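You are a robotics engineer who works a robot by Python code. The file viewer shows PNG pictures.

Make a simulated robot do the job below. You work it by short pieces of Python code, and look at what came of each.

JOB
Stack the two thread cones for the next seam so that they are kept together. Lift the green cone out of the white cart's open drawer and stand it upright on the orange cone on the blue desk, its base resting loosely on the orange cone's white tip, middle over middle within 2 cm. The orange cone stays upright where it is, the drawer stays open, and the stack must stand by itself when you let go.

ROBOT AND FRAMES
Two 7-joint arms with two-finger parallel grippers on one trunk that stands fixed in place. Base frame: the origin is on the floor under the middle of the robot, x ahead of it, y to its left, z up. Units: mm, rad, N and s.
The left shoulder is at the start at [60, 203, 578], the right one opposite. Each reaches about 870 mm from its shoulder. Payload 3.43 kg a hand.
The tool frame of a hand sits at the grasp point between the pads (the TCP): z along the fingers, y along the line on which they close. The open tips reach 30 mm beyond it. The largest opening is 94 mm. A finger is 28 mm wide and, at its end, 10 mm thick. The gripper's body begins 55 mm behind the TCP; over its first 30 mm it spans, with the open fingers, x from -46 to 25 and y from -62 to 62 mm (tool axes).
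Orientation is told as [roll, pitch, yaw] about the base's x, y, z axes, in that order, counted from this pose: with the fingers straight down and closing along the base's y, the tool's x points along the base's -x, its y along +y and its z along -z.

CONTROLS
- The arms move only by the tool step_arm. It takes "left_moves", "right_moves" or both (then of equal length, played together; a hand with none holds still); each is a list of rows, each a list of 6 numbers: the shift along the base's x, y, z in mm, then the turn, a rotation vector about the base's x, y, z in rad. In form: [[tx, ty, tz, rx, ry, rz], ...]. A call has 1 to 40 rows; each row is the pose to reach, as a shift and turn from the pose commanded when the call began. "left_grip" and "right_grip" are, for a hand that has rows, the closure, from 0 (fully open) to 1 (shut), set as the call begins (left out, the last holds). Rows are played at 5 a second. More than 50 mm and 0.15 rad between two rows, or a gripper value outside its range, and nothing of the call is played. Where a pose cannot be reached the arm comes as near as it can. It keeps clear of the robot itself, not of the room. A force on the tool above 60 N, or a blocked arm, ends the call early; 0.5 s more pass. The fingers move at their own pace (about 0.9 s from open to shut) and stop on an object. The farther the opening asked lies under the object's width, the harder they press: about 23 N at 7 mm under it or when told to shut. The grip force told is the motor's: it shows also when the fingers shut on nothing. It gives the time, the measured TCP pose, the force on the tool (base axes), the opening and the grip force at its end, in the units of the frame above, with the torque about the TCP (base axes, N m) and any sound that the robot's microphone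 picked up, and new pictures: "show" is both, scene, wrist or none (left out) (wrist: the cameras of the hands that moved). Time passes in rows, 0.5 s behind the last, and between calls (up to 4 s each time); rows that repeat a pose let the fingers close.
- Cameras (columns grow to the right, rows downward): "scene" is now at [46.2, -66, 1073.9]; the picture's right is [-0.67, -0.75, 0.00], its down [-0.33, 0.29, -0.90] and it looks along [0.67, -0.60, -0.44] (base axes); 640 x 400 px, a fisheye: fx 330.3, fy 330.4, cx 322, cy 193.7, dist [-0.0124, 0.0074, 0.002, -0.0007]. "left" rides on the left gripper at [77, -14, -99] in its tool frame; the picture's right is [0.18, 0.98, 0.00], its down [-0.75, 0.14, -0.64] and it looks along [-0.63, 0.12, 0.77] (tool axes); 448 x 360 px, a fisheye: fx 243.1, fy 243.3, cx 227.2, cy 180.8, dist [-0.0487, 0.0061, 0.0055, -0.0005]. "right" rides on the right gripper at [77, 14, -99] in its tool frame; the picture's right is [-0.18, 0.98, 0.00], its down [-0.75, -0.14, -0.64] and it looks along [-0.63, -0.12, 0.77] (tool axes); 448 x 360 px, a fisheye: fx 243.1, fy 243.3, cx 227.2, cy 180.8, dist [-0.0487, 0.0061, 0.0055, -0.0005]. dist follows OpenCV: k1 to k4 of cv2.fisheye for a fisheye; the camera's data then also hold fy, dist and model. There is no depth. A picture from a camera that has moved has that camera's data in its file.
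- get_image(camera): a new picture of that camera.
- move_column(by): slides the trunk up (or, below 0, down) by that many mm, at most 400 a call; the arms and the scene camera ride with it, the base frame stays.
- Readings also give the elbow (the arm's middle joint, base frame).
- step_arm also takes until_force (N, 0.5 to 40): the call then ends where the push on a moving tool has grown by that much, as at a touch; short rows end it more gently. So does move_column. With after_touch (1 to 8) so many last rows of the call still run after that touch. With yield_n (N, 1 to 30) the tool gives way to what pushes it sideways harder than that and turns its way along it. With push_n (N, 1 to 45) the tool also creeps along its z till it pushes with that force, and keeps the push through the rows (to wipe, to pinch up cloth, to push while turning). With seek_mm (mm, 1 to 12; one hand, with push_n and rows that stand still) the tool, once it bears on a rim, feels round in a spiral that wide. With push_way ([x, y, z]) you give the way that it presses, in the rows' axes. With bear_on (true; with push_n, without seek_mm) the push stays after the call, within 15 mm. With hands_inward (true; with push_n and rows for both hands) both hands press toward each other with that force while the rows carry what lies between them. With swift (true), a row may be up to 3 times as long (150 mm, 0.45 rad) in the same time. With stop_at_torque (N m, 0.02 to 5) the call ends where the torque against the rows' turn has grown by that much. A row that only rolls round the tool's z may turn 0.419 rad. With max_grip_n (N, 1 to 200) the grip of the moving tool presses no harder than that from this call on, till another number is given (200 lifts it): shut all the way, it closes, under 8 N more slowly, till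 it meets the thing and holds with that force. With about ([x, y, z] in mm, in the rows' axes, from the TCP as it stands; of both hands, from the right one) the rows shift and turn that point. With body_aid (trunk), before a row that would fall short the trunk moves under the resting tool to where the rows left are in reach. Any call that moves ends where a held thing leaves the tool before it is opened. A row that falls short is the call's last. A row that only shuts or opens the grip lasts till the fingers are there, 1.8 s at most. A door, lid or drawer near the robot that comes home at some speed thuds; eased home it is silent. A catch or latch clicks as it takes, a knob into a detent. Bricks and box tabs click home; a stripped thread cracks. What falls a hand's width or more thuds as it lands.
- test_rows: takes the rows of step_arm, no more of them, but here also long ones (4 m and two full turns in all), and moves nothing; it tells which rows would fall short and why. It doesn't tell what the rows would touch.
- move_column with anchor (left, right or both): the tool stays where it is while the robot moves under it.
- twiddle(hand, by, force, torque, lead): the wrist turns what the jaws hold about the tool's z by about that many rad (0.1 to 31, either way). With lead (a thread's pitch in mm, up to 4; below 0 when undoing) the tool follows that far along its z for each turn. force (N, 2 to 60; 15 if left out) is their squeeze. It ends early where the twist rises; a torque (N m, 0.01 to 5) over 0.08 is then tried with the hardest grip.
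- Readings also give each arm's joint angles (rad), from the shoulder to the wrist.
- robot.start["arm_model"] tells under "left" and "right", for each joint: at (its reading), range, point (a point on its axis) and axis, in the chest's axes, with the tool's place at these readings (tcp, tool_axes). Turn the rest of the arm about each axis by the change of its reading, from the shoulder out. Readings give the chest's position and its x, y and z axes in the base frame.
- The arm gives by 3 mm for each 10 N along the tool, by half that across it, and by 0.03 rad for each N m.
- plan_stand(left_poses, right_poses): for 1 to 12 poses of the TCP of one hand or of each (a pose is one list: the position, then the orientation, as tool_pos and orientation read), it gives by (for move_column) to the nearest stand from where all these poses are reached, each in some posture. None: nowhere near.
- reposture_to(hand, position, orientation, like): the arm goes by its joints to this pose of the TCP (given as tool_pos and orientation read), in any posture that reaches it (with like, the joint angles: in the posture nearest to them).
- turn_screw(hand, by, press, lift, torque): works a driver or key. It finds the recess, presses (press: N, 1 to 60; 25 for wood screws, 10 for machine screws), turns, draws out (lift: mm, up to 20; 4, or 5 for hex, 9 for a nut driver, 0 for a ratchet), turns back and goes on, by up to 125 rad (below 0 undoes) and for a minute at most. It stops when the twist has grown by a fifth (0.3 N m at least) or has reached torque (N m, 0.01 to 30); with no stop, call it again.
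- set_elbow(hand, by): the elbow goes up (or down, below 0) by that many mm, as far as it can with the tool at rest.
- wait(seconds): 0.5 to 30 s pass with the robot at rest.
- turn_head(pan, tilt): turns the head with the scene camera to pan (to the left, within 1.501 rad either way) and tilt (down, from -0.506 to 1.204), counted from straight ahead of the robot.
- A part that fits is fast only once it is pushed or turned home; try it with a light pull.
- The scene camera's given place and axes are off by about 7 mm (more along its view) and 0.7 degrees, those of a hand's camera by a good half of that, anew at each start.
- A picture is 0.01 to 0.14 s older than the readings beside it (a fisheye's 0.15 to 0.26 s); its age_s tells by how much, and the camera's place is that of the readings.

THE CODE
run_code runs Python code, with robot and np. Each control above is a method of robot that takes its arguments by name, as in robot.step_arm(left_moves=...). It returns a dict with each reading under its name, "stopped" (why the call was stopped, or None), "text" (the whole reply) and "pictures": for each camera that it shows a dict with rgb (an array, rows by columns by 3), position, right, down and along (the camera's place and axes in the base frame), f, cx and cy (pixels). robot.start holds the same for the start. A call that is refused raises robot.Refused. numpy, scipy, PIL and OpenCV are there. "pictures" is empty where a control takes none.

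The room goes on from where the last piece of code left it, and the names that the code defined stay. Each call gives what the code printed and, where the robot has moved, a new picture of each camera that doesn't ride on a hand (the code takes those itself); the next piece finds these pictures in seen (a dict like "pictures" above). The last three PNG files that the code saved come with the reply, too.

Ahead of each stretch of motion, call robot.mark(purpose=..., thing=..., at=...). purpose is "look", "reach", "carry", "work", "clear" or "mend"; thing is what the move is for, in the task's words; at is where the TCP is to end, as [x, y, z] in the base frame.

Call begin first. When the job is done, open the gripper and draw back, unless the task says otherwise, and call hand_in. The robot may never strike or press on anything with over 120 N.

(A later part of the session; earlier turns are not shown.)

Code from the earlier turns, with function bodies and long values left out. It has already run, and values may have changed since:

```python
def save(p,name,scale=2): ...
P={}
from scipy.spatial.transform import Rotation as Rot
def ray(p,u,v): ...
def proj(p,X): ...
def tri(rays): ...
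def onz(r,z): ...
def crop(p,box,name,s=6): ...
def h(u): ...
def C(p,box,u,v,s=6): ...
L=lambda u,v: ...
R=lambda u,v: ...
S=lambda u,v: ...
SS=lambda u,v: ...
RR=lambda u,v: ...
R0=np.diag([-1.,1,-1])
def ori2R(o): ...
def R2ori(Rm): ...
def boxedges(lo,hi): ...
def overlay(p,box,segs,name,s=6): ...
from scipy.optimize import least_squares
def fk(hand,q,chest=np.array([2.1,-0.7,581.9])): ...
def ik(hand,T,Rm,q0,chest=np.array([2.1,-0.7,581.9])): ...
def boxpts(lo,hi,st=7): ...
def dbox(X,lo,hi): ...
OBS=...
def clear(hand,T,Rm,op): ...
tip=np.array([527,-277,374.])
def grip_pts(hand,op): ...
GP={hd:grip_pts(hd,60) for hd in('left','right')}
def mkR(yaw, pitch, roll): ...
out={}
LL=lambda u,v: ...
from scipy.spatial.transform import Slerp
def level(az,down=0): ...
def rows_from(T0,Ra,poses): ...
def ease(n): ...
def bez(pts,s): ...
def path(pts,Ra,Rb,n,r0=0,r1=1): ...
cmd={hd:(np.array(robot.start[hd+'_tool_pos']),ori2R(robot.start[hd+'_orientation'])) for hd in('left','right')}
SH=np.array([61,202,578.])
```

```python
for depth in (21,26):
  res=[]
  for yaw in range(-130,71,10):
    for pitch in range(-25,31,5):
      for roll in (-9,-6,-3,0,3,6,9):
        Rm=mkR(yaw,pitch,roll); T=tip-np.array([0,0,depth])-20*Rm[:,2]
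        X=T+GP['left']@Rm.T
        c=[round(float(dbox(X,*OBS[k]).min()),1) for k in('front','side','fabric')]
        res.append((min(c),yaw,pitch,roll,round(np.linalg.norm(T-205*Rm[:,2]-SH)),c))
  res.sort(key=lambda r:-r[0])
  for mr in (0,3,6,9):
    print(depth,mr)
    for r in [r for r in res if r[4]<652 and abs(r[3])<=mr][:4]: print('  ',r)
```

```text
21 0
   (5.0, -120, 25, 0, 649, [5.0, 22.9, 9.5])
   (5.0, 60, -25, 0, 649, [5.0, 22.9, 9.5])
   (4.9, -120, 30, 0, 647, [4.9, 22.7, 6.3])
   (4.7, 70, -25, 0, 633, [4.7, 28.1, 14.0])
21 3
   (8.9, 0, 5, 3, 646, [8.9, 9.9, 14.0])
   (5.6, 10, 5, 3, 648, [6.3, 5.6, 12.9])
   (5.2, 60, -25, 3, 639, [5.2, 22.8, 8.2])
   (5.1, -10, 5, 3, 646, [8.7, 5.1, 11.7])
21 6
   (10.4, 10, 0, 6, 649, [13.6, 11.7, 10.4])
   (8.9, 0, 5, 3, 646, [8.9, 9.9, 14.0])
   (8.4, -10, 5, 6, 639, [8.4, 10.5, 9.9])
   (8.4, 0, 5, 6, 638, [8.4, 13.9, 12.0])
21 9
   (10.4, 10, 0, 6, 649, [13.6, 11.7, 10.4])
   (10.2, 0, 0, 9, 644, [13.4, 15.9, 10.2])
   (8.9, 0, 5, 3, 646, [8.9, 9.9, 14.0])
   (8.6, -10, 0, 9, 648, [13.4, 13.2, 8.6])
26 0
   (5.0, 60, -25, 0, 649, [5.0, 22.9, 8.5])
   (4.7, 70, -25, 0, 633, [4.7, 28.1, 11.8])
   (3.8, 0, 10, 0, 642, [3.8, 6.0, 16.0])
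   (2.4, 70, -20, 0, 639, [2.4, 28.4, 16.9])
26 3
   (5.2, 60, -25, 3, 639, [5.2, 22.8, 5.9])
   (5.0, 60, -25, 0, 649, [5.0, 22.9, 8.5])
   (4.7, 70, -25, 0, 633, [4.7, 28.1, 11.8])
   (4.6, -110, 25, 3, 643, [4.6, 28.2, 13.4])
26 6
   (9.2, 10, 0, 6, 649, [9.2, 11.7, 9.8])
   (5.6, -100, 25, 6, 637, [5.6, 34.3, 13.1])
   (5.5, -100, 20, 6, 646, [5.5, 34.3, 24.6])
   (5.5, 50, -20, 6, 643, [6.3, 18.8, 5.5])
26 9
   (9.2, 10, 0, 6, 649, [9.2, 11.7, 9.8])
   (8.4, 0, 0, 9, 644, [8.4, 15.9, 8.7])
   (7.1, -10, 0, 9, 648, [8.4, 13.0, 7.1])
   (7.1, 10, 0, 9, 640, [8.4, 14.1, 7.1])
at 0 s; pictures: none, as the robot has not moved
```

```python
Rg=mkR(4,1,6.5); Tg=tip-np.array([0,0,22.])-20*Rg[:,2]
Tpre=Tg+[-8,28,125]
T0,Ra=cmd['left']; n=26
pl=path([T0,T0+[30,-120,-130],Tpre+[-25,90,110],Tpre],Ra,Rg,n)
T1,Rb=cmd['right']; Tw=np.array([385,-395,680.]); Rw=level(45)
pr=path([T1,T1+[10,-150,-20],Tw],Rb,Rw,22); pr+= [pr[-1]]*(n-22)
rl=rows_from(T0,Ra,pl); rr=rows_from(T1,Rb,pr)
print(np.linalg.norm(np.diff(np.array(rl)[:,:3],axis=0),axis=1).max(),np.linalg.norm(np.diff(np.array(rr)[:,3:],axis=0),axis=1).max())
print(robot.test_rows(left_moves=rl,right_moves=rr)['text'])
ql=np.array(robot.start['left_joint angles']);qr=np.array(robot.start['right_joint angles'])
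from scipy.spatial import cKDTree
def armpts(hd,q,ch=np.array([2.1,-0.7,581.9])):
    T,Rm,J=fk(hd,q,ch)
    pts=np.vstack([np.linspace(J[1],J[3],12),np.linspace(J[3],J[4],5),np.linspace(J[4],J[5],10),np.linspace(J[5],T,10),[T+Rm@[77,0,-99]]])
    return pts,J
for i in range(n):
    ql,e1=ik('left',*pl[i],ql); qr,e2=ik('right',*pr[i],qr)
    a,_=armpts('left',ql);b,J=armpts('right',qr)
    if i%2: print(i,pl[i][0].round(),pr[i][0].round(),qr.round(2),round(e2,1),J[3].round(),J[5].round(),round(cKDTree(a).query(b)[0].min()))
# test the pick and the pass as well
Th=np.array([505,-150,672.]); 
pl2=pl+[(Tg+[0,0,45],Rg),(Tg,Rg),(Tg+[0,0,35],Rg),(Tg+[0,50,110],Rg),(Th,Rg),(Th,Rg),(Th,Rg)]
pr2=pr+[pr[-1]]*5+[(Th+[-60,-62,-66],Rw),(Th+[0,-2,-66],Rw)]
print(robot.test_rows(left_moves=rows_from(T0,Ra,pl2),right_moves=rows_from(T1,Rb,pr2))['text'])
```

```text
37.17013280997102 0.1168224527910748
every row is in reach
1 [426. 197. 856.] [ 425. -209.  859.] [-0.36  0.19  0.07  1.09 -0.36  1.96  0.29] 0.0 [ 152. -282.  902.] [ 418. -212. 1063.] 406
3 [430. 179. 838.] [ 426. -227.  855.] [-0.32  0.1   0.05  1.18 -0.33  1.83  0.21] 0.0 [ 127. -297.  904.] [ 400. -239. 1058.] 406
5 [437. 149. 810.] [ 426. -253.  848.] [-0.27 -0.02  0.01  1.32 -0.28  1.64  0.07] 0.0 [  89. -314.  904.] [ 373. -279. 1044.] 403
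7 [446. 107. 775.] [ 425. -282.  835.] [-0.24 -0.15 -0.09  1.49 -0.17  1.4  -0.13] 0.0 [  45. -328.  899.] [ 341. -327. 1017.] 391
9 [456.  55. 735.] [ 422. -312.  816.] [-0.25 -0.28 -0.25  1.66 -0.02  1.17 -0.39] 0.0 [   4. -342.  889.] [ 309. -378.  974.] 371
11 [467.  -3. 693.] [ 417. -338.  792.] [-0.35 -0.39 -0.48  1.82  0.16  0.98 -0.72] 0.0 [ -27. -363.  871.] [ 282. -426.  918.] 338
13 [479. -63. 651.] [ 409. -359.  763.] [-0.54 -0.51 -0.75  1.95  0.3   0.85 -1.04] 0.0 [ -50. -401.  839.] [ 261. -468.  854.] 301
15 [ 490. -118.  610.] [ 401. -376.  734.] [-0.75 -0.68 -0.98  2.03  0.34  0.78 -1.27] 0.0 [ -66. -448.  786.] [ 248. -501.  789.] 263
17 [ 500. -166.  574.] [ 393. -387.  707.] [-0.87 -0.86 -1.12  2.08  0.32  0.76 -1.44] 0.0 [ -74. -484.  728.] [ 242. -523.  733.] 230
19 [ 508. -203.  542.] [ 387. -393.  687.] [-0.93 -0.98 -1.19  2.09  0.3   0.77 -1.53] 0.0 [ -77. -501.  685.] [ 240. -536.  694.] 205
21 [ 514. -228.  518.] [ 385. -395.  680.] [-0.95 -1.02 -1.22  2.09  0.29  0.78 -1.57] 0.0 [ -77. -507.  669.] [ 240. -540.  680.] 191
23 [ 517. -242.  502.] [ 385. -395.  680.] [-0.95 -1.02 -1.22  2.09  0.29  0.78 -1.57] 0.0 [ -77. -507.  669.] [ 240. -540.  680.] 185
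25 [ 518. -247.  497.] [ 385. -395.  680.] [-0.95 -1.02 -1.22  2.09  0.29  0.78 -1.57] 0.0 [ -77. -507.  669.] [ 240. -540.  680.] 184
every row is in reach
at 0 s; pictures: scene
```

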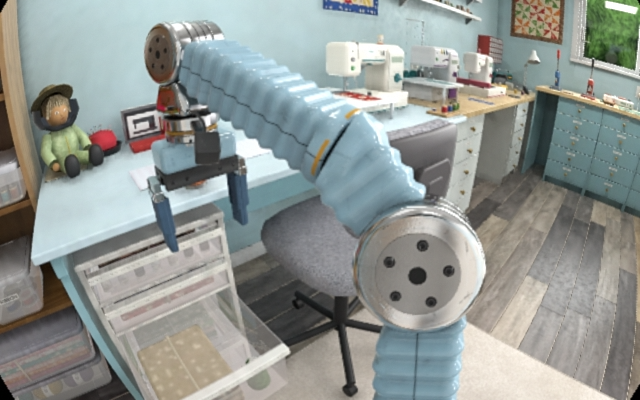

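```python
def go(left=None,right=None,**kw):
    a={}
    if left: a['left_moves']=rows_from(*cmd['left'],left)
    if right: a['right_moves']=rows_from(*cmd['right'],right)
    r=robot.step_arm(**a,**kw)
    for hd,ps in(('left',left),('right',right)):
        if ps: cmd[hd]=ps[-1] if not r['stopped'] else (np.array(r[hd+'_tool_pos']),ori2R(r[hd+'_orientation']))
    print(r['text']); return r
def snap(c): return robot.get_image(camera=c)['pictures'][c]
robot.mark(purpose='reach',thing='green cone',at=list(map(float,Tg)))
r1=go(pl,pr,left_grip=0.34)
P1={c:snap(c) for c in('scene','left','right')}
for c in P1: save(P1[c],c+'1.png')
```

```text
clock: 6.4
left_tool_pos: [517.6, -246.6, 494.0]
left_orientation: [-0.109, -0.016, 0.069]
left_wrist_force: [0.0, -0.2, -0.7]
left_ft_torque: [-0.05, -0.04, 0.0]
left_grip_width: 61.9
left_gripper_force: 0.0
left_joint angles: [-0.723, 1.225, 0.127, 0.845, -0.326, 1.246, 0.972]
left_elbow: [310.1, 18.6, 734.1]
right_tool_pos: [383.7, -396.2, 680.1]
right_orientation: [1.574, -1.567, -0.788]
right_wrist_force: [0.5, 0.0, 0.6]
right_ft_torque: [-0.02, 0.0, -0.03]
right_grip_width: 94.0
right_gripper_force: 0.1
right_joint angles: [-0.901, -0.911, -1.272, 2.1, 0.475, 0.829, -1.744]
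right_elbow: [-75.6, -491.9, 706.5]
left joints allow a turn about the tool's z of: [4.189, -2.269]
right joints allow a turn about the tool's z of: [5.236, -2.094]
trunk travel left (down, up): [-133.0, 117.0]
chest position: [1.8, -1.6, 580.9]
chest axes: [[1.0, 0.0, -0.0017], [0.0, 1.0, 0.0025], [0.0017, -0.0025, 1.0]]
head pan, tilt: [-0.728, 0.454]
at 6 s; pictures: scene, scene1.png, left1.png, right1.png
```

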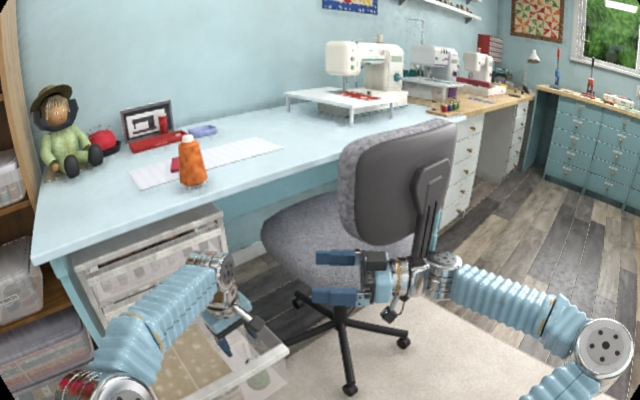

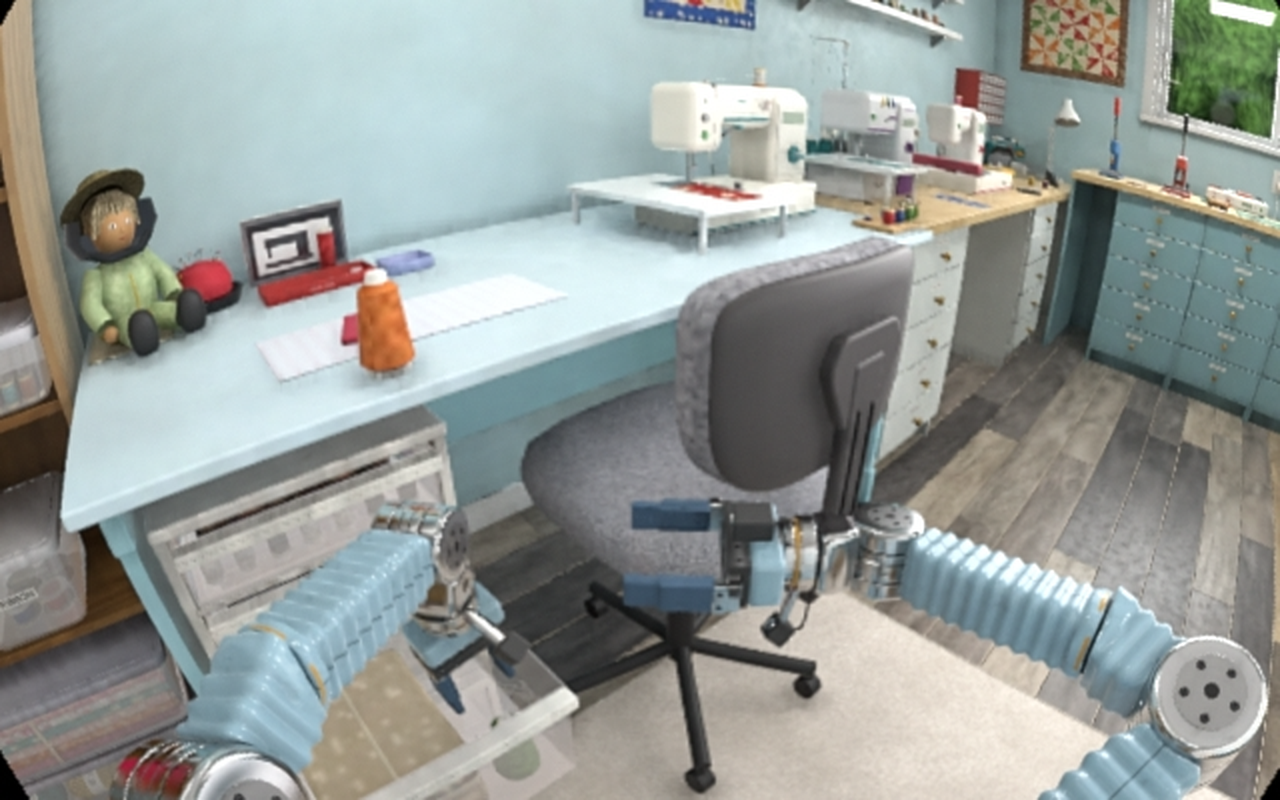

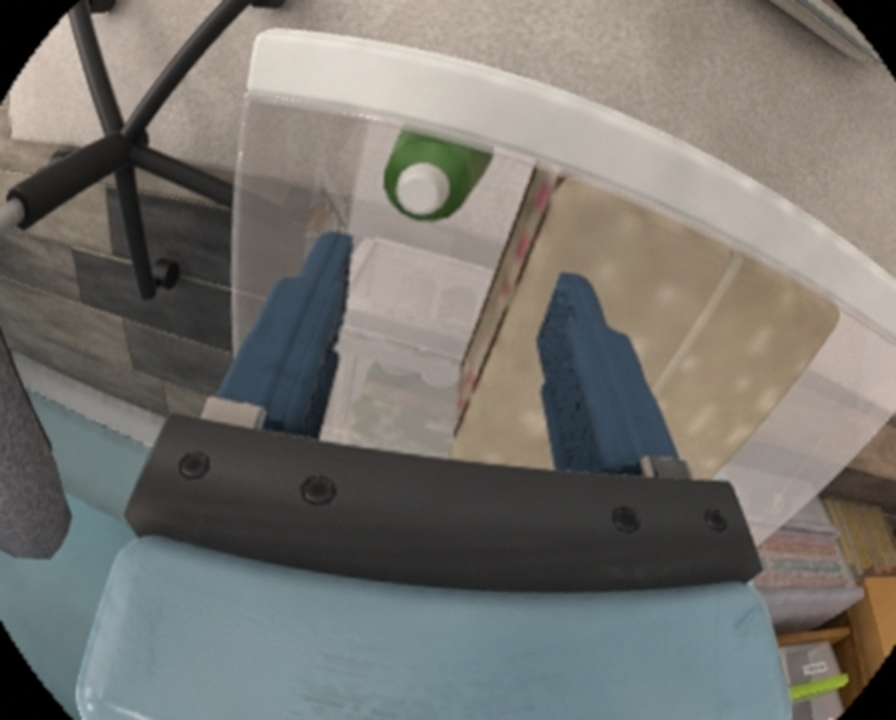

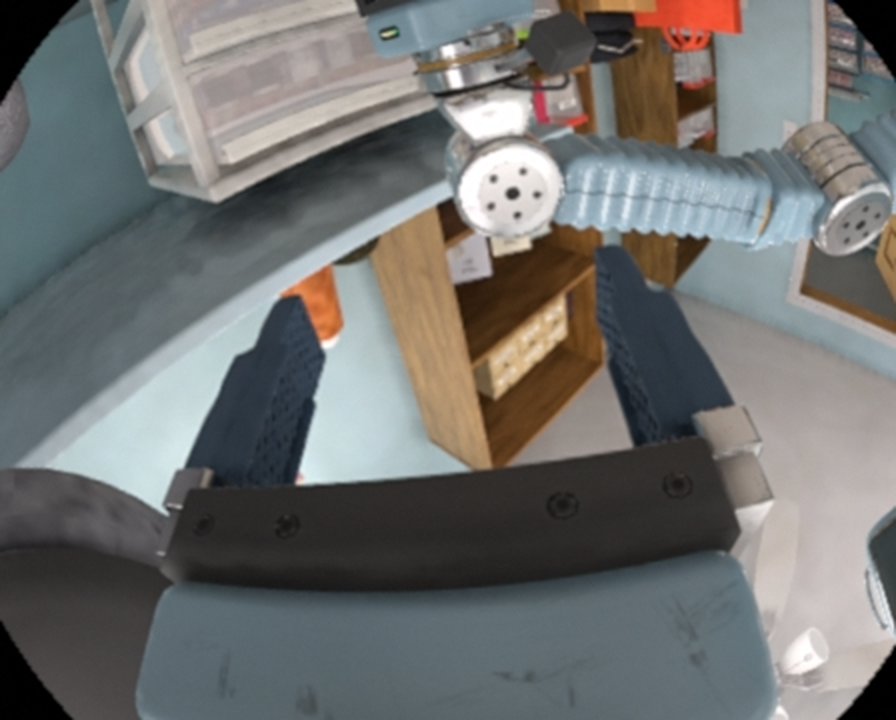

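```python
crop(P1['left'],(100,0,310,170),'a.png',6);crop(P1['scene'],(160,120,230,200),'b.png',12);crop(P1['right'],(130,115,200,195),'c.png',12)
for c in P1: print(c,P1[c]['position'])
```

```text
scene [  46.   -68.7 1073.7]
left [ 440.3 -256.1  592.8]
right [ 303.7 -456.8  600.7]
at 6 s; pictures: a.png, b.png, c.png
```

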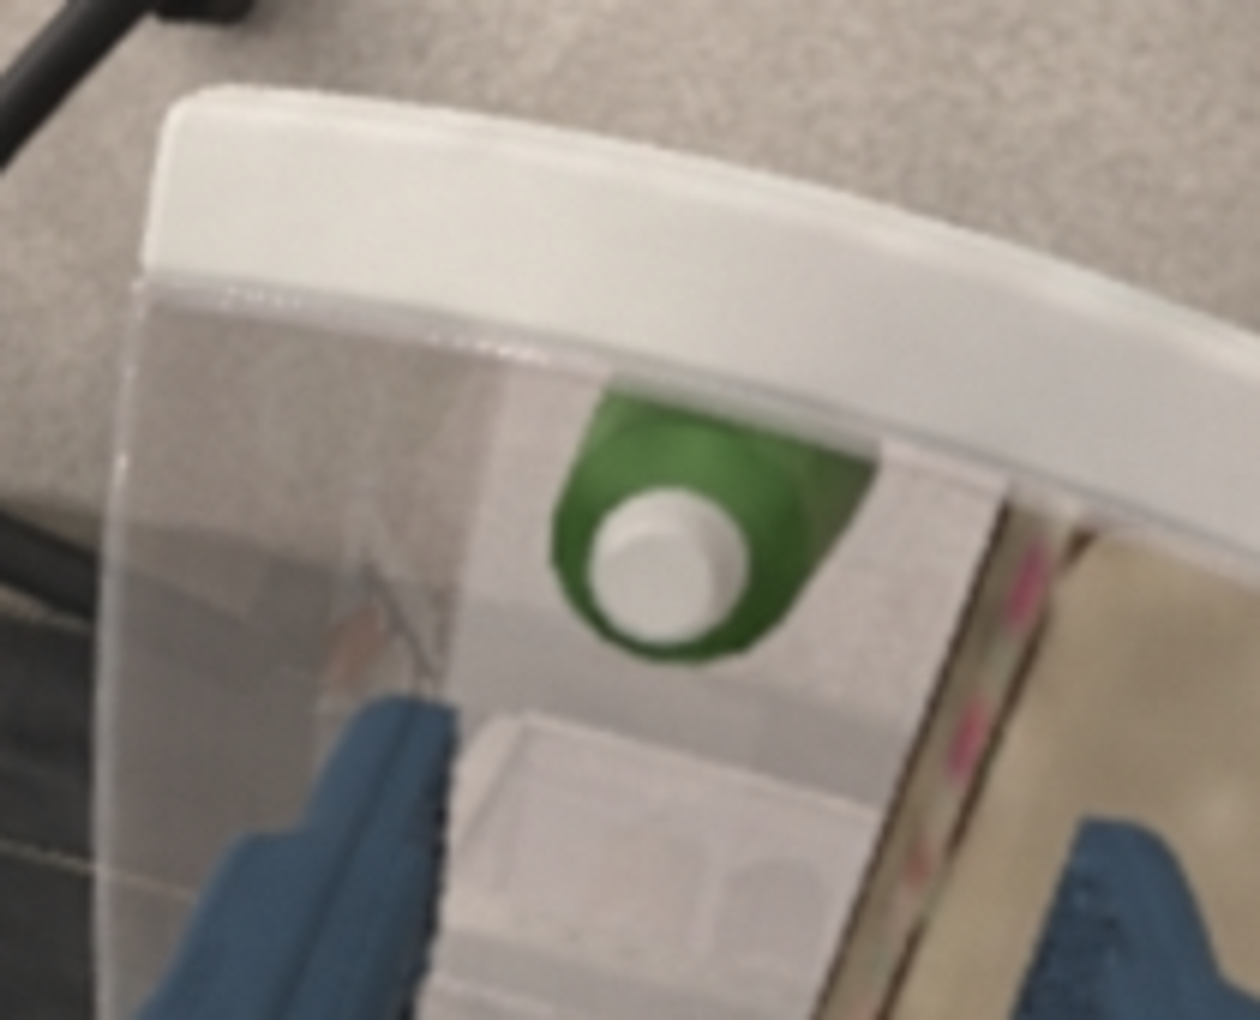

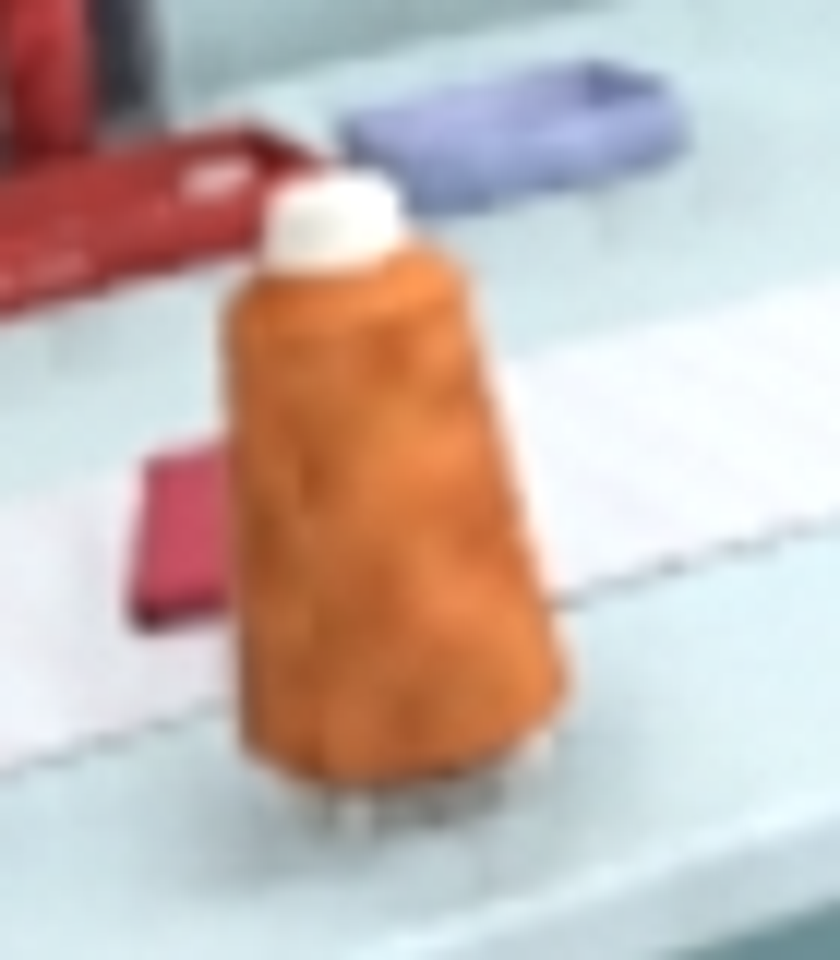

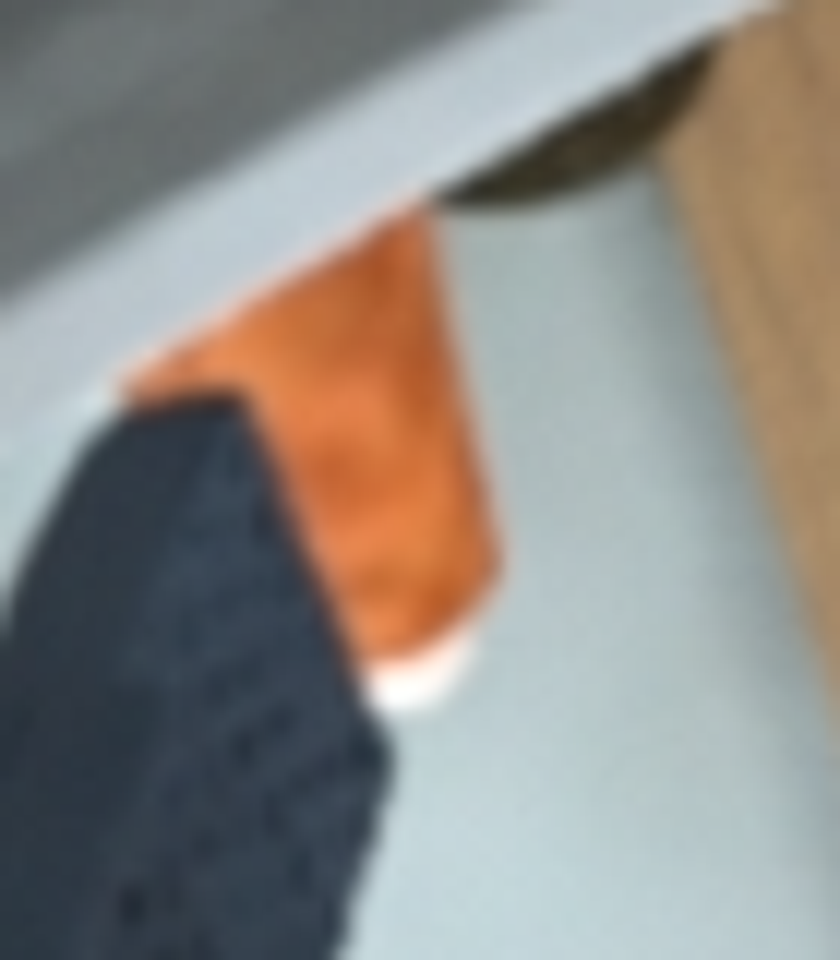

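```python
def px(box,u,v,s): return (box[0]+u/s-0.5,box[1]+v/s-0.5)
l0=lambda u,v:('left',P['left'],px((10,35),u,v,6)); r0=lambda u,v:('right',P['right'],px((160,40),u,v,6)); s0=lambda u,v:('scene',P['scene'],px((110,270),u,v,6))
l1=lambda u,v:('left',P1['left'],px((100,0),u,v,6))
F=lambda PP,c,u,v:(c,PP[c],(h(u),h(v)))
W={'gtip':[l0(284,237),r0(273,311),l1(651,580)],
 'hor':[l0(104,140),r0(58,222),s0(1074,468),l1(170,103)],
 'hir':[l0(108,190),r0(76,283),s0(1035,437),l1(143,272)],
 'hol':[l0(752,110),r0(974,98)],'hil':[l0(748,175),r0(977,157)],
 'fbr':[l0(408,587),r0(493,661),s0(522,322),F(P1,'left',455,437)],
 'fsb':[l0(551,609),r0(693,646),s0(342,396)],
 'fspot':[l0(440,460),r0(553,517),s0(518,455)],
 'fspot2':[l0(618,257),r0(760,263),s0(420,735),F(P1,'left',748,320)],
 'caster':[F(P,'scene',700,778),F(P,'right',281,119),F(P,'left',111,67)],
 'hub':[F(P,'scene',681,645),F(P,'right',235,243),F(P1,'left',124,149)],
 'cartTR':[F(P1,'scene',444,423),F(P1,'right',216,199)],
 'otip':[('scene',P1['scene'],px((160,120),333,197,12)),('right',P1['right'],px((130,115),402,665,12))],
}
def corr(p,e):
    A=np.array([p['right'],p['down'],p['along']]).T; B=A@Rot.from_rotvec(e[3:]).as_matrix()
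    q=dict(p); q['position']=p['position']+A@e[:3]; q['right'],q['down'],q['along']=B.T; return q
def toolcam(p,T,Rm):
    q=dict(p); q['position']=Rm.T@(p['position']-T)
    for k in('right','down','along'): q[k]=Rm.T@p[k]
    return q
TC={hd:toolcam(P[hd],np.array(robot.start[hd+'_tool_pos']),ori2R(robot.start[hd+'_orientation'])) for hd in('left','right')}
print({k:(v['position'].round(1),v['along'].round(4)) for k,v in TC.items()})
TC1={hd:toolcam(P1[hd],np.array(r1[hd+'_tool_pos']),ori2R(r1[hd+'_orientation'])) for hd in('left','right')}
print({k:(v['position'].round(1),v['along'].round(4)) for k,v in TC1.items()})
screws={'left':[(194,464),(318,489),(626,519),(716,520)],'right':[(204,524),(287,525),(562,505),(677,485)]}
ftips=[('left',93.9,(299,230),(607,284)),('left',61.9,(352,236),(561,273)),('right',94,(300,297),(596,249))]
def BA(W,verbose=True):
    names=list(W); X0=np.array([tri([ray(p,*uv) for c,p,uv in W[k]])[0] for k in names])
    def f(x,show=False):
        E={'left':x[0:6],'right':x[6:12],'scene':x[12:18]}; g=x[18:25]; X=x[25:].reshape(-1,3); r=[]
        for c,sp,sr in(('left',2.5,.005),('right',2.5,.005),('scene',5,.009)): r+=list(E[c][:3]/sp)+list(E[c][3:]/sr)
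        for k,Xi in zip(names,X):
            rr=[(proj(corr(p,E[c]),Xi)-uv)/0.8 for c,p,uv in W[k]]; r+=list(np.ravel(rr))
            if show: print(k,Xi.round(1),np.linalg.norm(rr,axis=1).round(1))
        Sx=[(g[0],-g[1],g[2]),(g[0],-g[3],g[4]),(g[0],g[3],g[4]),(g[0],g[1],g[2])]; n0=len(r)
        for c in screws:
            for s_,uv in zip(Sx,screws[c]): r+=list((proj(corr(TC[c],E[c]),s_)-h(np.array(uv)))/0.7)
        for c,w,a,b in ftips:
            for sg,uv in((-1,a),(1,b)): r+=list((proj(corr(TC[c],E[c]),(g[5],sg*w/2,g[6]))-h(np.array(uv)))/0.8)
        r.append((g[6]-29.5)/1); r.append((g[5]-11)/3)
        if show: print(np.round(r[n0:],1),g.round(1),{c:(E[c][:3].round(1),np.degrees(E[c][3:]).round(2)) for c in E})
        return np.array(r)
    s=least_squares(f,np.r_[np.zeros(18),[17,42,-65,25,-65,11,29.5],X0.ravel()],loss='soft_l1',x_scale='jac')
    if verbose: f(s.x,True)
    return {'left':s.x[0:6],'right':s.x[6:12],'scene':s.x[12:18]},dict(zip(names,s.x[25:].reshape(-1,3)))
E,XW=BA(W)
```

```text
{'left': (array([ 76.2, -14.6, -98.3]), array([-0.6311,  0.1177,  0.7668])), 'right': (array([ 77.6,  13.5, -98.2]), array([-0.6305, -0.1183,  0.7671]))}
{'left': (array([ 76.2, -15. , -99. ]), array([-0.6311,  0.1189,  0.7665])), 'right': (array([ 79.5,  13.5, -99.4]), array([-0.6314, -0.1183,  0.7664]))}
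gtip [ 531.3 -275.7  363.3] [0.8 1.9 0.6]
hor [ 457.9 -342.9  424.2] [0.6 1.4 1.2 0.4]
hir [ 480.4 -341.8  426.1] [0.4 0.7 0.4 0.2]
hol [455.3   6.6 432.1] [0.1 0.1]
hil [480.7   6.7 431.2] [0.4 0.4]
fbr [ 726.5 -212.6  355. ] [ 2.2  1.   2.4 12.4]
fsb [ 723.5 -117.4  372.6] [0.2 0.2 0.4]
fspot [ 643.2 -174.9  374.9] [0.4 0.5 0.8]
fspot2 [536.6 -72.4 368. ] [1.7 0.8 1.  0.9]
caster [ 435.7 -569.2   -8. ] [0.3 0.4 0. ]
hub [ 664.2 -742.3   53. ] [0.8 0.4 0.8]
cartTR [ 719.8 -356.7  681.1] [0.2 0.2]
otip [ 733.8 -302.1  881.7] [0. 0.]
[-0.2  1.6  0.1  0.8  0.1 -1.3 -0.2 -2.4 -0.  -0.1 -0.   0.2  0.1 -0.1
  0.1 -0.  -0.1  0.5  0.3 -1.1  0.   0.7 -0.7 -0.6 -0.2 -0.4 -0.   0.4
 -0.3  0.3] [ 20.8  39.4 -61.   21.6 -61.   11.8  29.2] {'left': (array([-0.3,  0.7,  3.5]), array([ 0.3 ,  0.74, -0.09])), 'right': (array([ 2.9, -2.5, -3.1]), array([ 0.12,  0.02, -0.43])), 'scene': (array([2.2, 4.7, 9.8]), array([ 0.16,  0.78, -0.09]))}
at 6 s; pictures: none, as the robot has not moved
```

```python
TC['left']['position']=np.array([77,-14,-99.]);TC['right']['position']=np.array([77,14,-99.])
W['fbr']=W['fbr'][:3]; W['hor'][3]=l1(172,98)
E,XW=BA(W)
def circ(c,r,col='red',n=24,ax=np.eye(3)):
    a=np.linspace(0,2*np.pi,n+1); p=np.array(c)+np.c_[r*np.cos(a),r*np.sin(a),0*a]@ax.T
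    return [(p[i],p[i+1],col) for i in range(n)]
prof=[(0,9.5),(-12,12),(-19,21),(-108,30),(-118,27)]
def cone(t,ax=np.eye(3),col='red'): return sum([circ(np.array(t)+ax[:,2]*z,r,col,ax=ax) for z,r in prof],[])
overlay(corr(P1['left'],E['left']),(100,0,310,170),cone(XW['gtip']),'a.png',6)
overlay(corr(P1['scene'],E['scene']),(160,120,230,200),cone(XW['otip'],col='blue'),'b.png',12)
overlay(corr(P['scene'],E['scene']),(220,330,300,400),cone(XW['gtip']),'c.png',12)
pc=corr(P1['left'],E['left'])
print('fabric edge',onz(C(pc,(100,0),1095,535),375),onz(C(pc,(100,0),885,1015),375))
print('side wall',onz(C(pc,(100,0),140,300),428),onz(C(pc,(100,0),108,900),428),'front',onz(C(pc,(100,0),500,362),428),onz(C(pc,(100,0),1200,565),428))
```

```text
gtip [ 531.8 -276.4  364.3] [0.6 1.7 0.5]
hor [ 458.  -342.3  426.3] [0.4 1.2 1.4 0.4]
hir [ 481.  -341.5  427.8] [0.5 0.5 0.5 0.2]
hol [456.3   5.5 432.7] [0.2 0.2]
hil [481.6   5.7 431.8] [0.4 0.4]
fbr [ 724.9 -214.4  365.1] [0.2 0.7 0.4]
fsb [ 724.2 -118.3  373.9] [0.2 0.3 0.4]
fspot [ 643.9 -175.6  376.3] [0.3 0.5 0.8]
fspot2 [537.7 -73.6 368.1] [1.8 1.  1.3 1.5]
caster [ 437.1 -568.    -3.3] [0.3 0.5 0.1]
hub [ 664.6 -740.9   56.5] [0.7 0.3 0.6]
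cartTR [ 720.4 -356.9  681.6] [0.1 0. ]
otip [ 734.2 -302.6  882.1] [0.1 0.1]
[-0.3  1.2 -0.   0.6  0.1 -1.  -0.2 -2.1  0.1  0.  -0.   0.2 -0.  -0.1
  0.  -0.   0.   0.6  0.3 -0.7  0.1  0.9 -0.6 -0.2 -0.1 -0.6  0.1  0.
 -0.4  0.2] [ 21.1  39.2 -61.4  21.5 -61.4  11.6  29.1] {'left': (array([-0.9,  0.9,  4.5]), array([ 0.31,  0.68, -0.19])), 'right': (array([ 2.2, -3.5, -2.7]), array([-0.06,  0.01, -0.38])), 'scene': (array([ 2.1,  5.7, 11.1]), array([ 0.28,  0.76, -0.02]))}
fabric edge [ 499.3 -212.3  375. ] [ 596.8 -215.3  375. ]
side wall [ 484.5 -341.3  428. ] [ 575.9 -341.   428. ] front [ 485.  -293.9  428. ] [ 484.7 -210.3  428. ]
at 6 s; pictures: a.png, b.png, c.png
```

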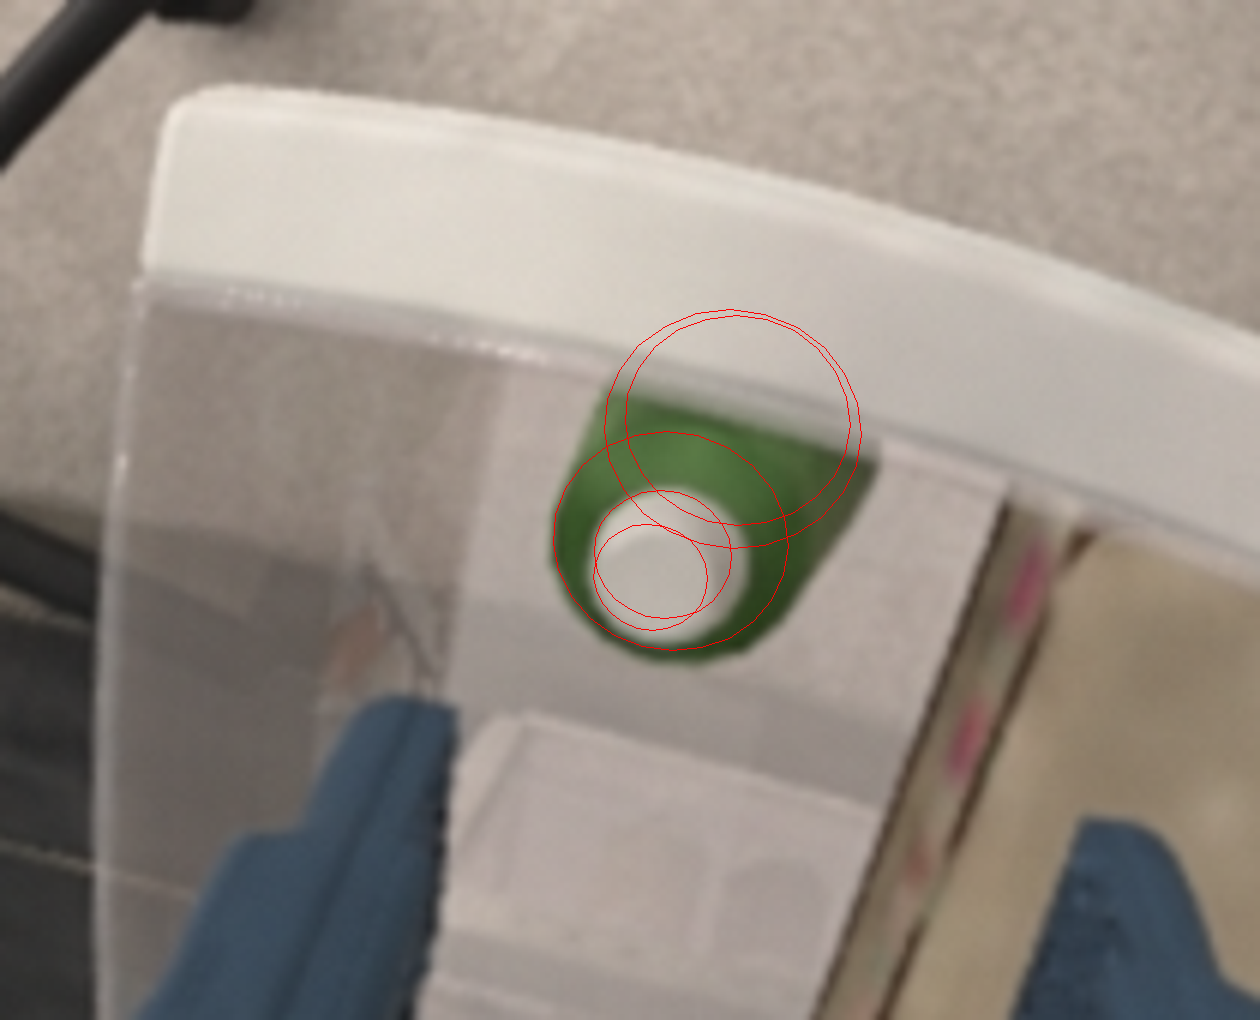

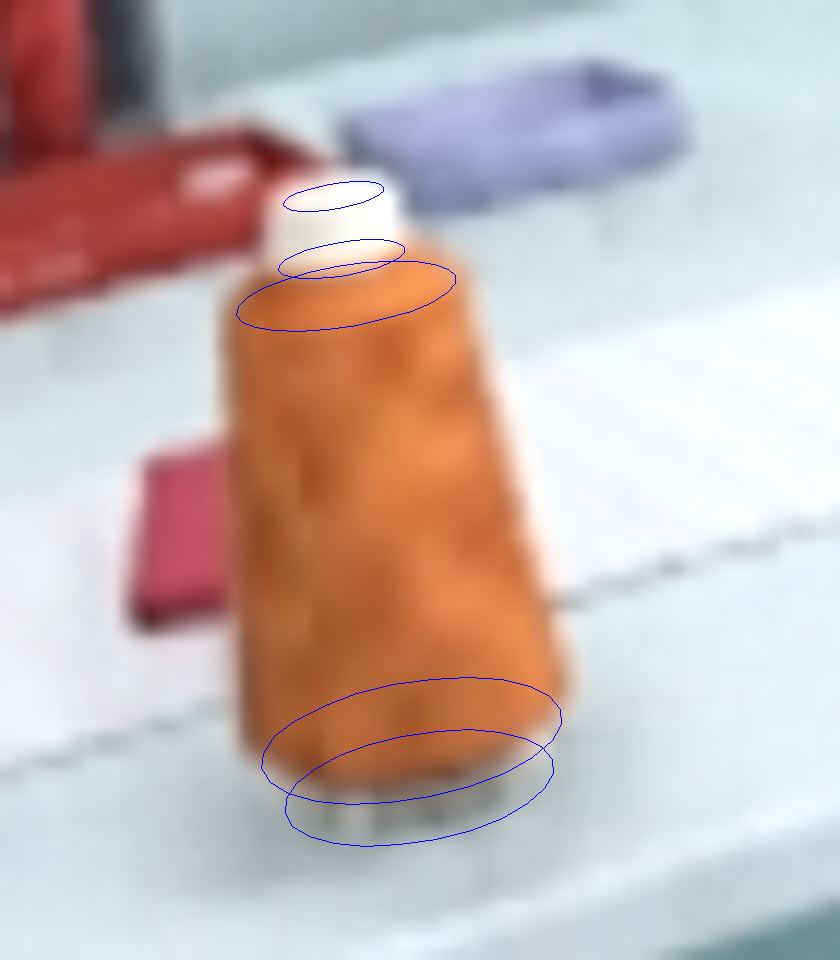

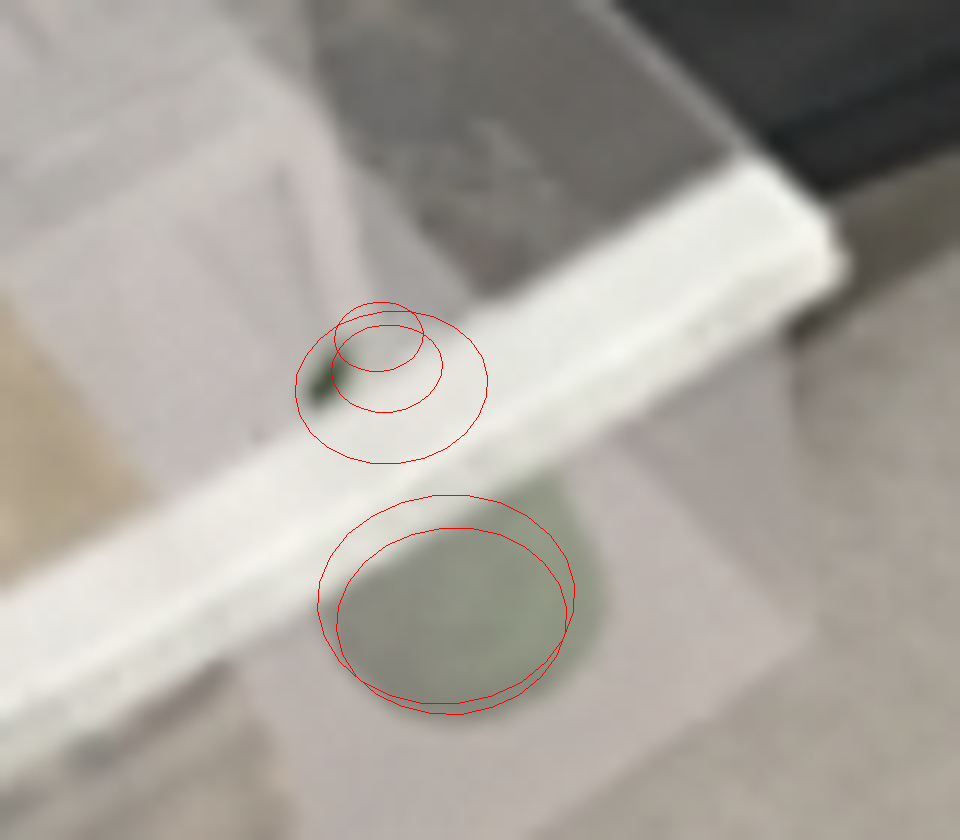

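```python
prof=[(0,11),(-11,13.5),(-19,23),(-105,32.5),(-115,28)]
tip=np.array([532.5,-275.7,364.])
OBS.update(front=((456,-343,240),(486,7,431)),side=((456,-343,240),(800,-339,431)),fabric=((490,-215,240),(726,-25,377)),cart=((720,-358,430),(1100,20,685)),desk=((660,-1500,730),(1300,140,768)))
Rg=mkR(4,2,6.3); Tg=tip-np.array([0,0,27.])-20*Rg[:,2]
print(Tg,clear('left',Tg,Rg,62))
T0,Ra=cmd['left']; Tm=Tg+[0,0,42]
pl=path([T0,Tm+[0,3,45],Tm],Ra,Rg,8)
print(robot.test_rows(left_moves=rows_from(T0,Ra,pl+[(Tg,Rg)]))['text'])
```

```text
[ 531.65071002 -273.56068293  356.86710923] {'front': 10.8, 'side': 18.4, 'fabric': 9.8, 'cart': 141.8, 'desk': 164.1}
every row is in reach
at 6 s; pictures: scene
```

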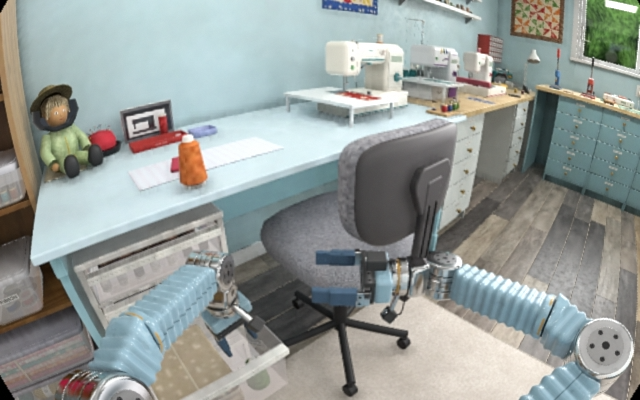

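```python
robot.mark(purpose='reach',thing='green cone',at=list(map(float,Tg)))
r2=go(pl)
P2={c:snap(c) for c in('scene','left','right')}
overlay(corr(P2['left'],E['left']),(100,40,350,240),cone(tip),'a.png',5)
crop(P2['scene'],(170,260,310,400),'b.png',7)
```

```text
clock: 8.4
left_tool_pos: [530.9, -273.9, 395.6]
left_orientation: [-0.112, -0.028, 0.07]
left_wrist_force: [0.6, -0.3, -0.3]
left_ft_torque: [0.01, 0.0, 0.01]
left_grip_width: 61.9
left_gripper_force: 0.1
left_joint angles: [-0.717, 1.463, 0.103, 0.672, -0.333, 1.164, 0.955]
left_elbow: [319.6, -12.3, 656.8]
right_tool_pos: [383.7, -396.3, 680.3]
right_orientation: [1.492, -1.567, -0.707]
right_wrist_force: [-0.6, 0.2, -0.4]
right_ft_torque: [-0.02, -0.02, 0.0]
right_grip_width: 94.0
right_gripper_force: 0.1
right_joint angles: [-0.901, -0.911, -1.271, 2.098, 0.475, 0.829, -1.744]
right_elbow: [-75.6, -491.9, 706.5]
left joints allow a turn about the tool's z of: [4.189, -2.269]
trunk travel left (down, up): [-133.0, 117.0]
chest position: [1.8, -1.6, 580.9]
chest axes: [[1.0, 0.0, -0.0018], [0.0, 1.0, 0.0027], [0.0018, -0.0027, 1.0]]
head pan, tilt: [-0.728, 0.454]
at 8 s; pictures: scene, a.png, b.png
```

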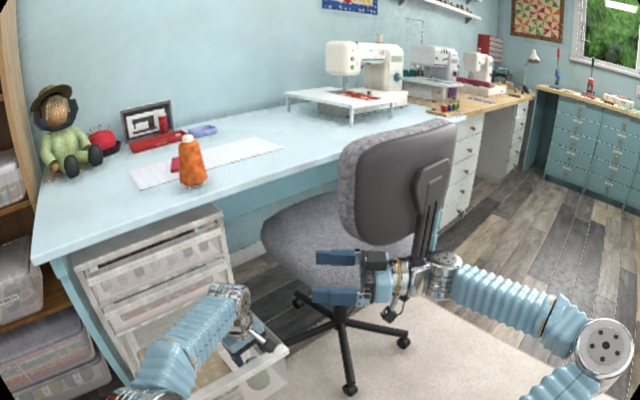

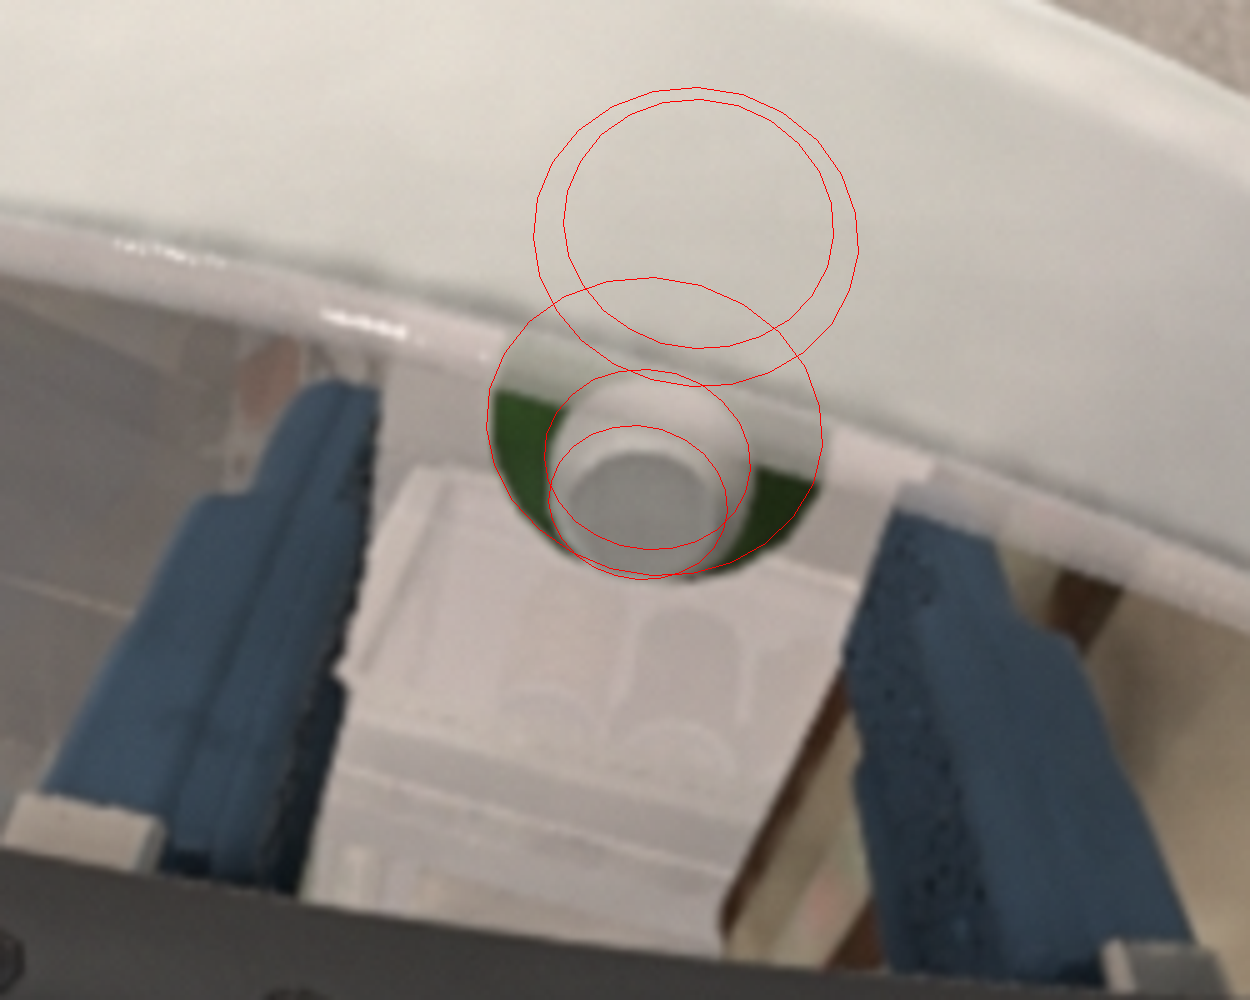

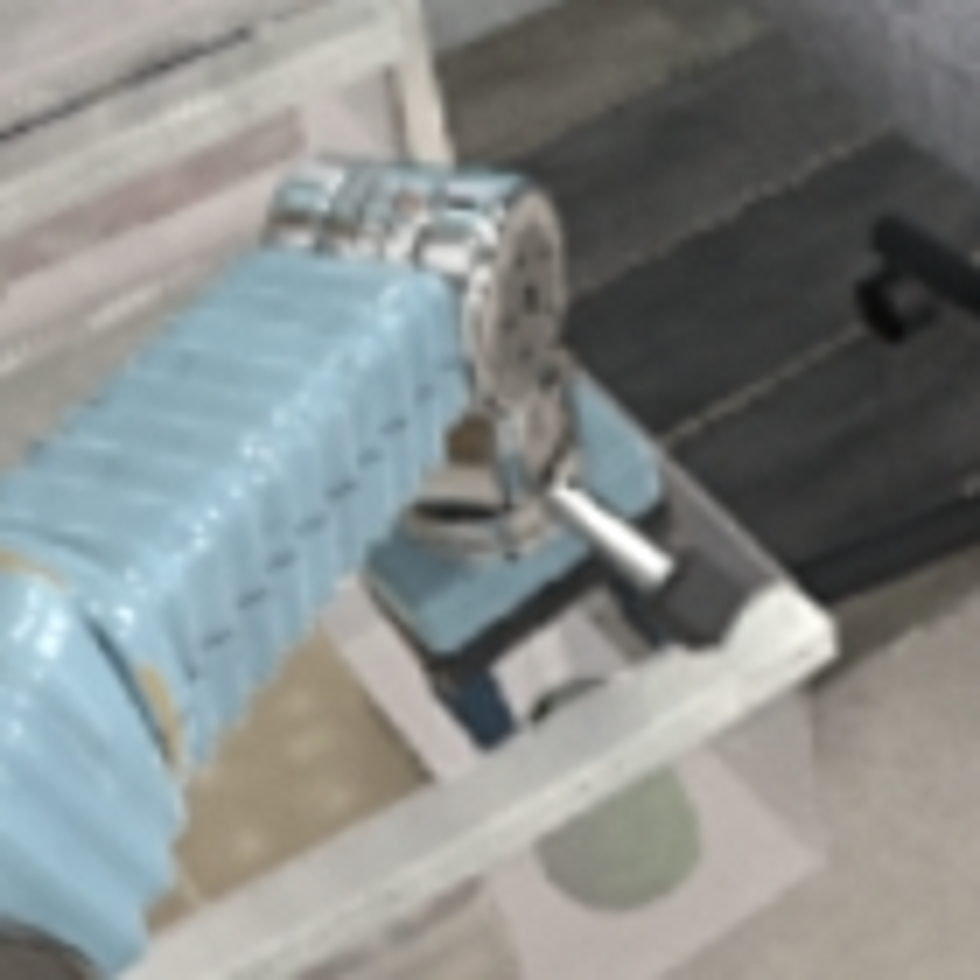

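```python
T0,Ra=cmd['left']; Tgc=Tg+[1.2,0.8,3.3]
pl=path([T0,Tgc],Ra,Rg,5)
r3=go(pl,until_force=6)
if not r3['stopped']:
    r3=go([cmd['left']]*2,left_grip=1.0)
P3={c:snap(c) for c in('scene','left')}
save(P3['left'],'a.png'); crop(P3['scene'],(170,260,310,400),'b.png',7)
```

```text
clock: 10.5
left_tool_pos: [531.2, -272.5, 356.9]
left_orientation: [-0.102, -0.036, 0.072]
left_wrist_force: [-0.5, -0.1, -0.2]
left_ft_torque: [-0.03, 0.01, 0.03]
left_grip_width: 61.9
left_gripper_force: 0.0
left_joint angles: [-0.709, 1.527, 0.091, 0.658, -0.34, 1.114, 0.955]
left_elbow: [320.7, -17.2, 636.7]
right_tool_pos: [383.7, -396.3, 680.3]
right_orientation: [1.511, -1.568, -0.727]
right_wrist_force: [0.7, 0.2, 0.2]
right_ft_torque: [0.0, 0.04, 0.01]
right_grip_width: 94.0
right_gripper_force: 0.1
right_joint angles: [-0.901, -0.911, -1.271, 2.098, 0.475, 0.829, -1.744]
right_elbow: [-75.6, -491.9, 706.5]
left joints allow a turn about the tool's z of: [4.014, -2.269]
trunk travel left (down, up): [-133.0, 117.0]
chest position: [1.8, -1.6, 580.9]
chest axes: [[1.0, 0.0, -0.0018], [0.0, 1.0, 0.0027], [0.0018, -0.0027, 1.0]]
head pan, tilt: [-0.728, 0.454]
clock: 11.4
left_tool_pos: [531.7, -273.9, 359.5]
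left_orientation: [-0.099, -0.035, 0.073]
left_wrist_force: [1.2, -0.5, 2.8]
left_mean force: [0.28, 0.56, 2.17]
left_ft_torque: [0.1, -0.02, 0.0]
left_grip_width: 43.6
left_gripper_force: 22.7
left_joint angles: [-0.71, 1.525, 0.087, 0.654, -0.34, 1.121, 0.956]
left_elbow: [320.1, -18.4, 636.3]
right_tool_pos: [383.6, -396.3, 680.2]
right_orientation: [1.567, -1.568, -0.784]
right_wrist_force: [-0.2, -0.3, 0.3]
right_mean force: [0.03, -0.29, 0.07]
right_ft_torque: [0.05, 0.0, 0.0]
right_grip_width: 94.0
right_gripper_force: 0.0
right_joint angles: [-0.901, -0.911, -1.271, 2.098, 0.475, 0.829, -1.744]
right_elbow: [-75.6, -491.9, 706.5]
left joints allow a turn about the tool's z of: [4.014, -2.269]
trunk travel left (down, up): [-133.0, 117.0]
chest position: [1.7, -1.6, 580.9]
chest axes: [[1.0, 0.0, -0.0015], [0.0, 1.0, 0.0026], [0.0015, -0.0026, 1.0]]
head pan, tilt: [-0.728, 0.454]
at 11 s; pictures: scene, a.png, b.png
```

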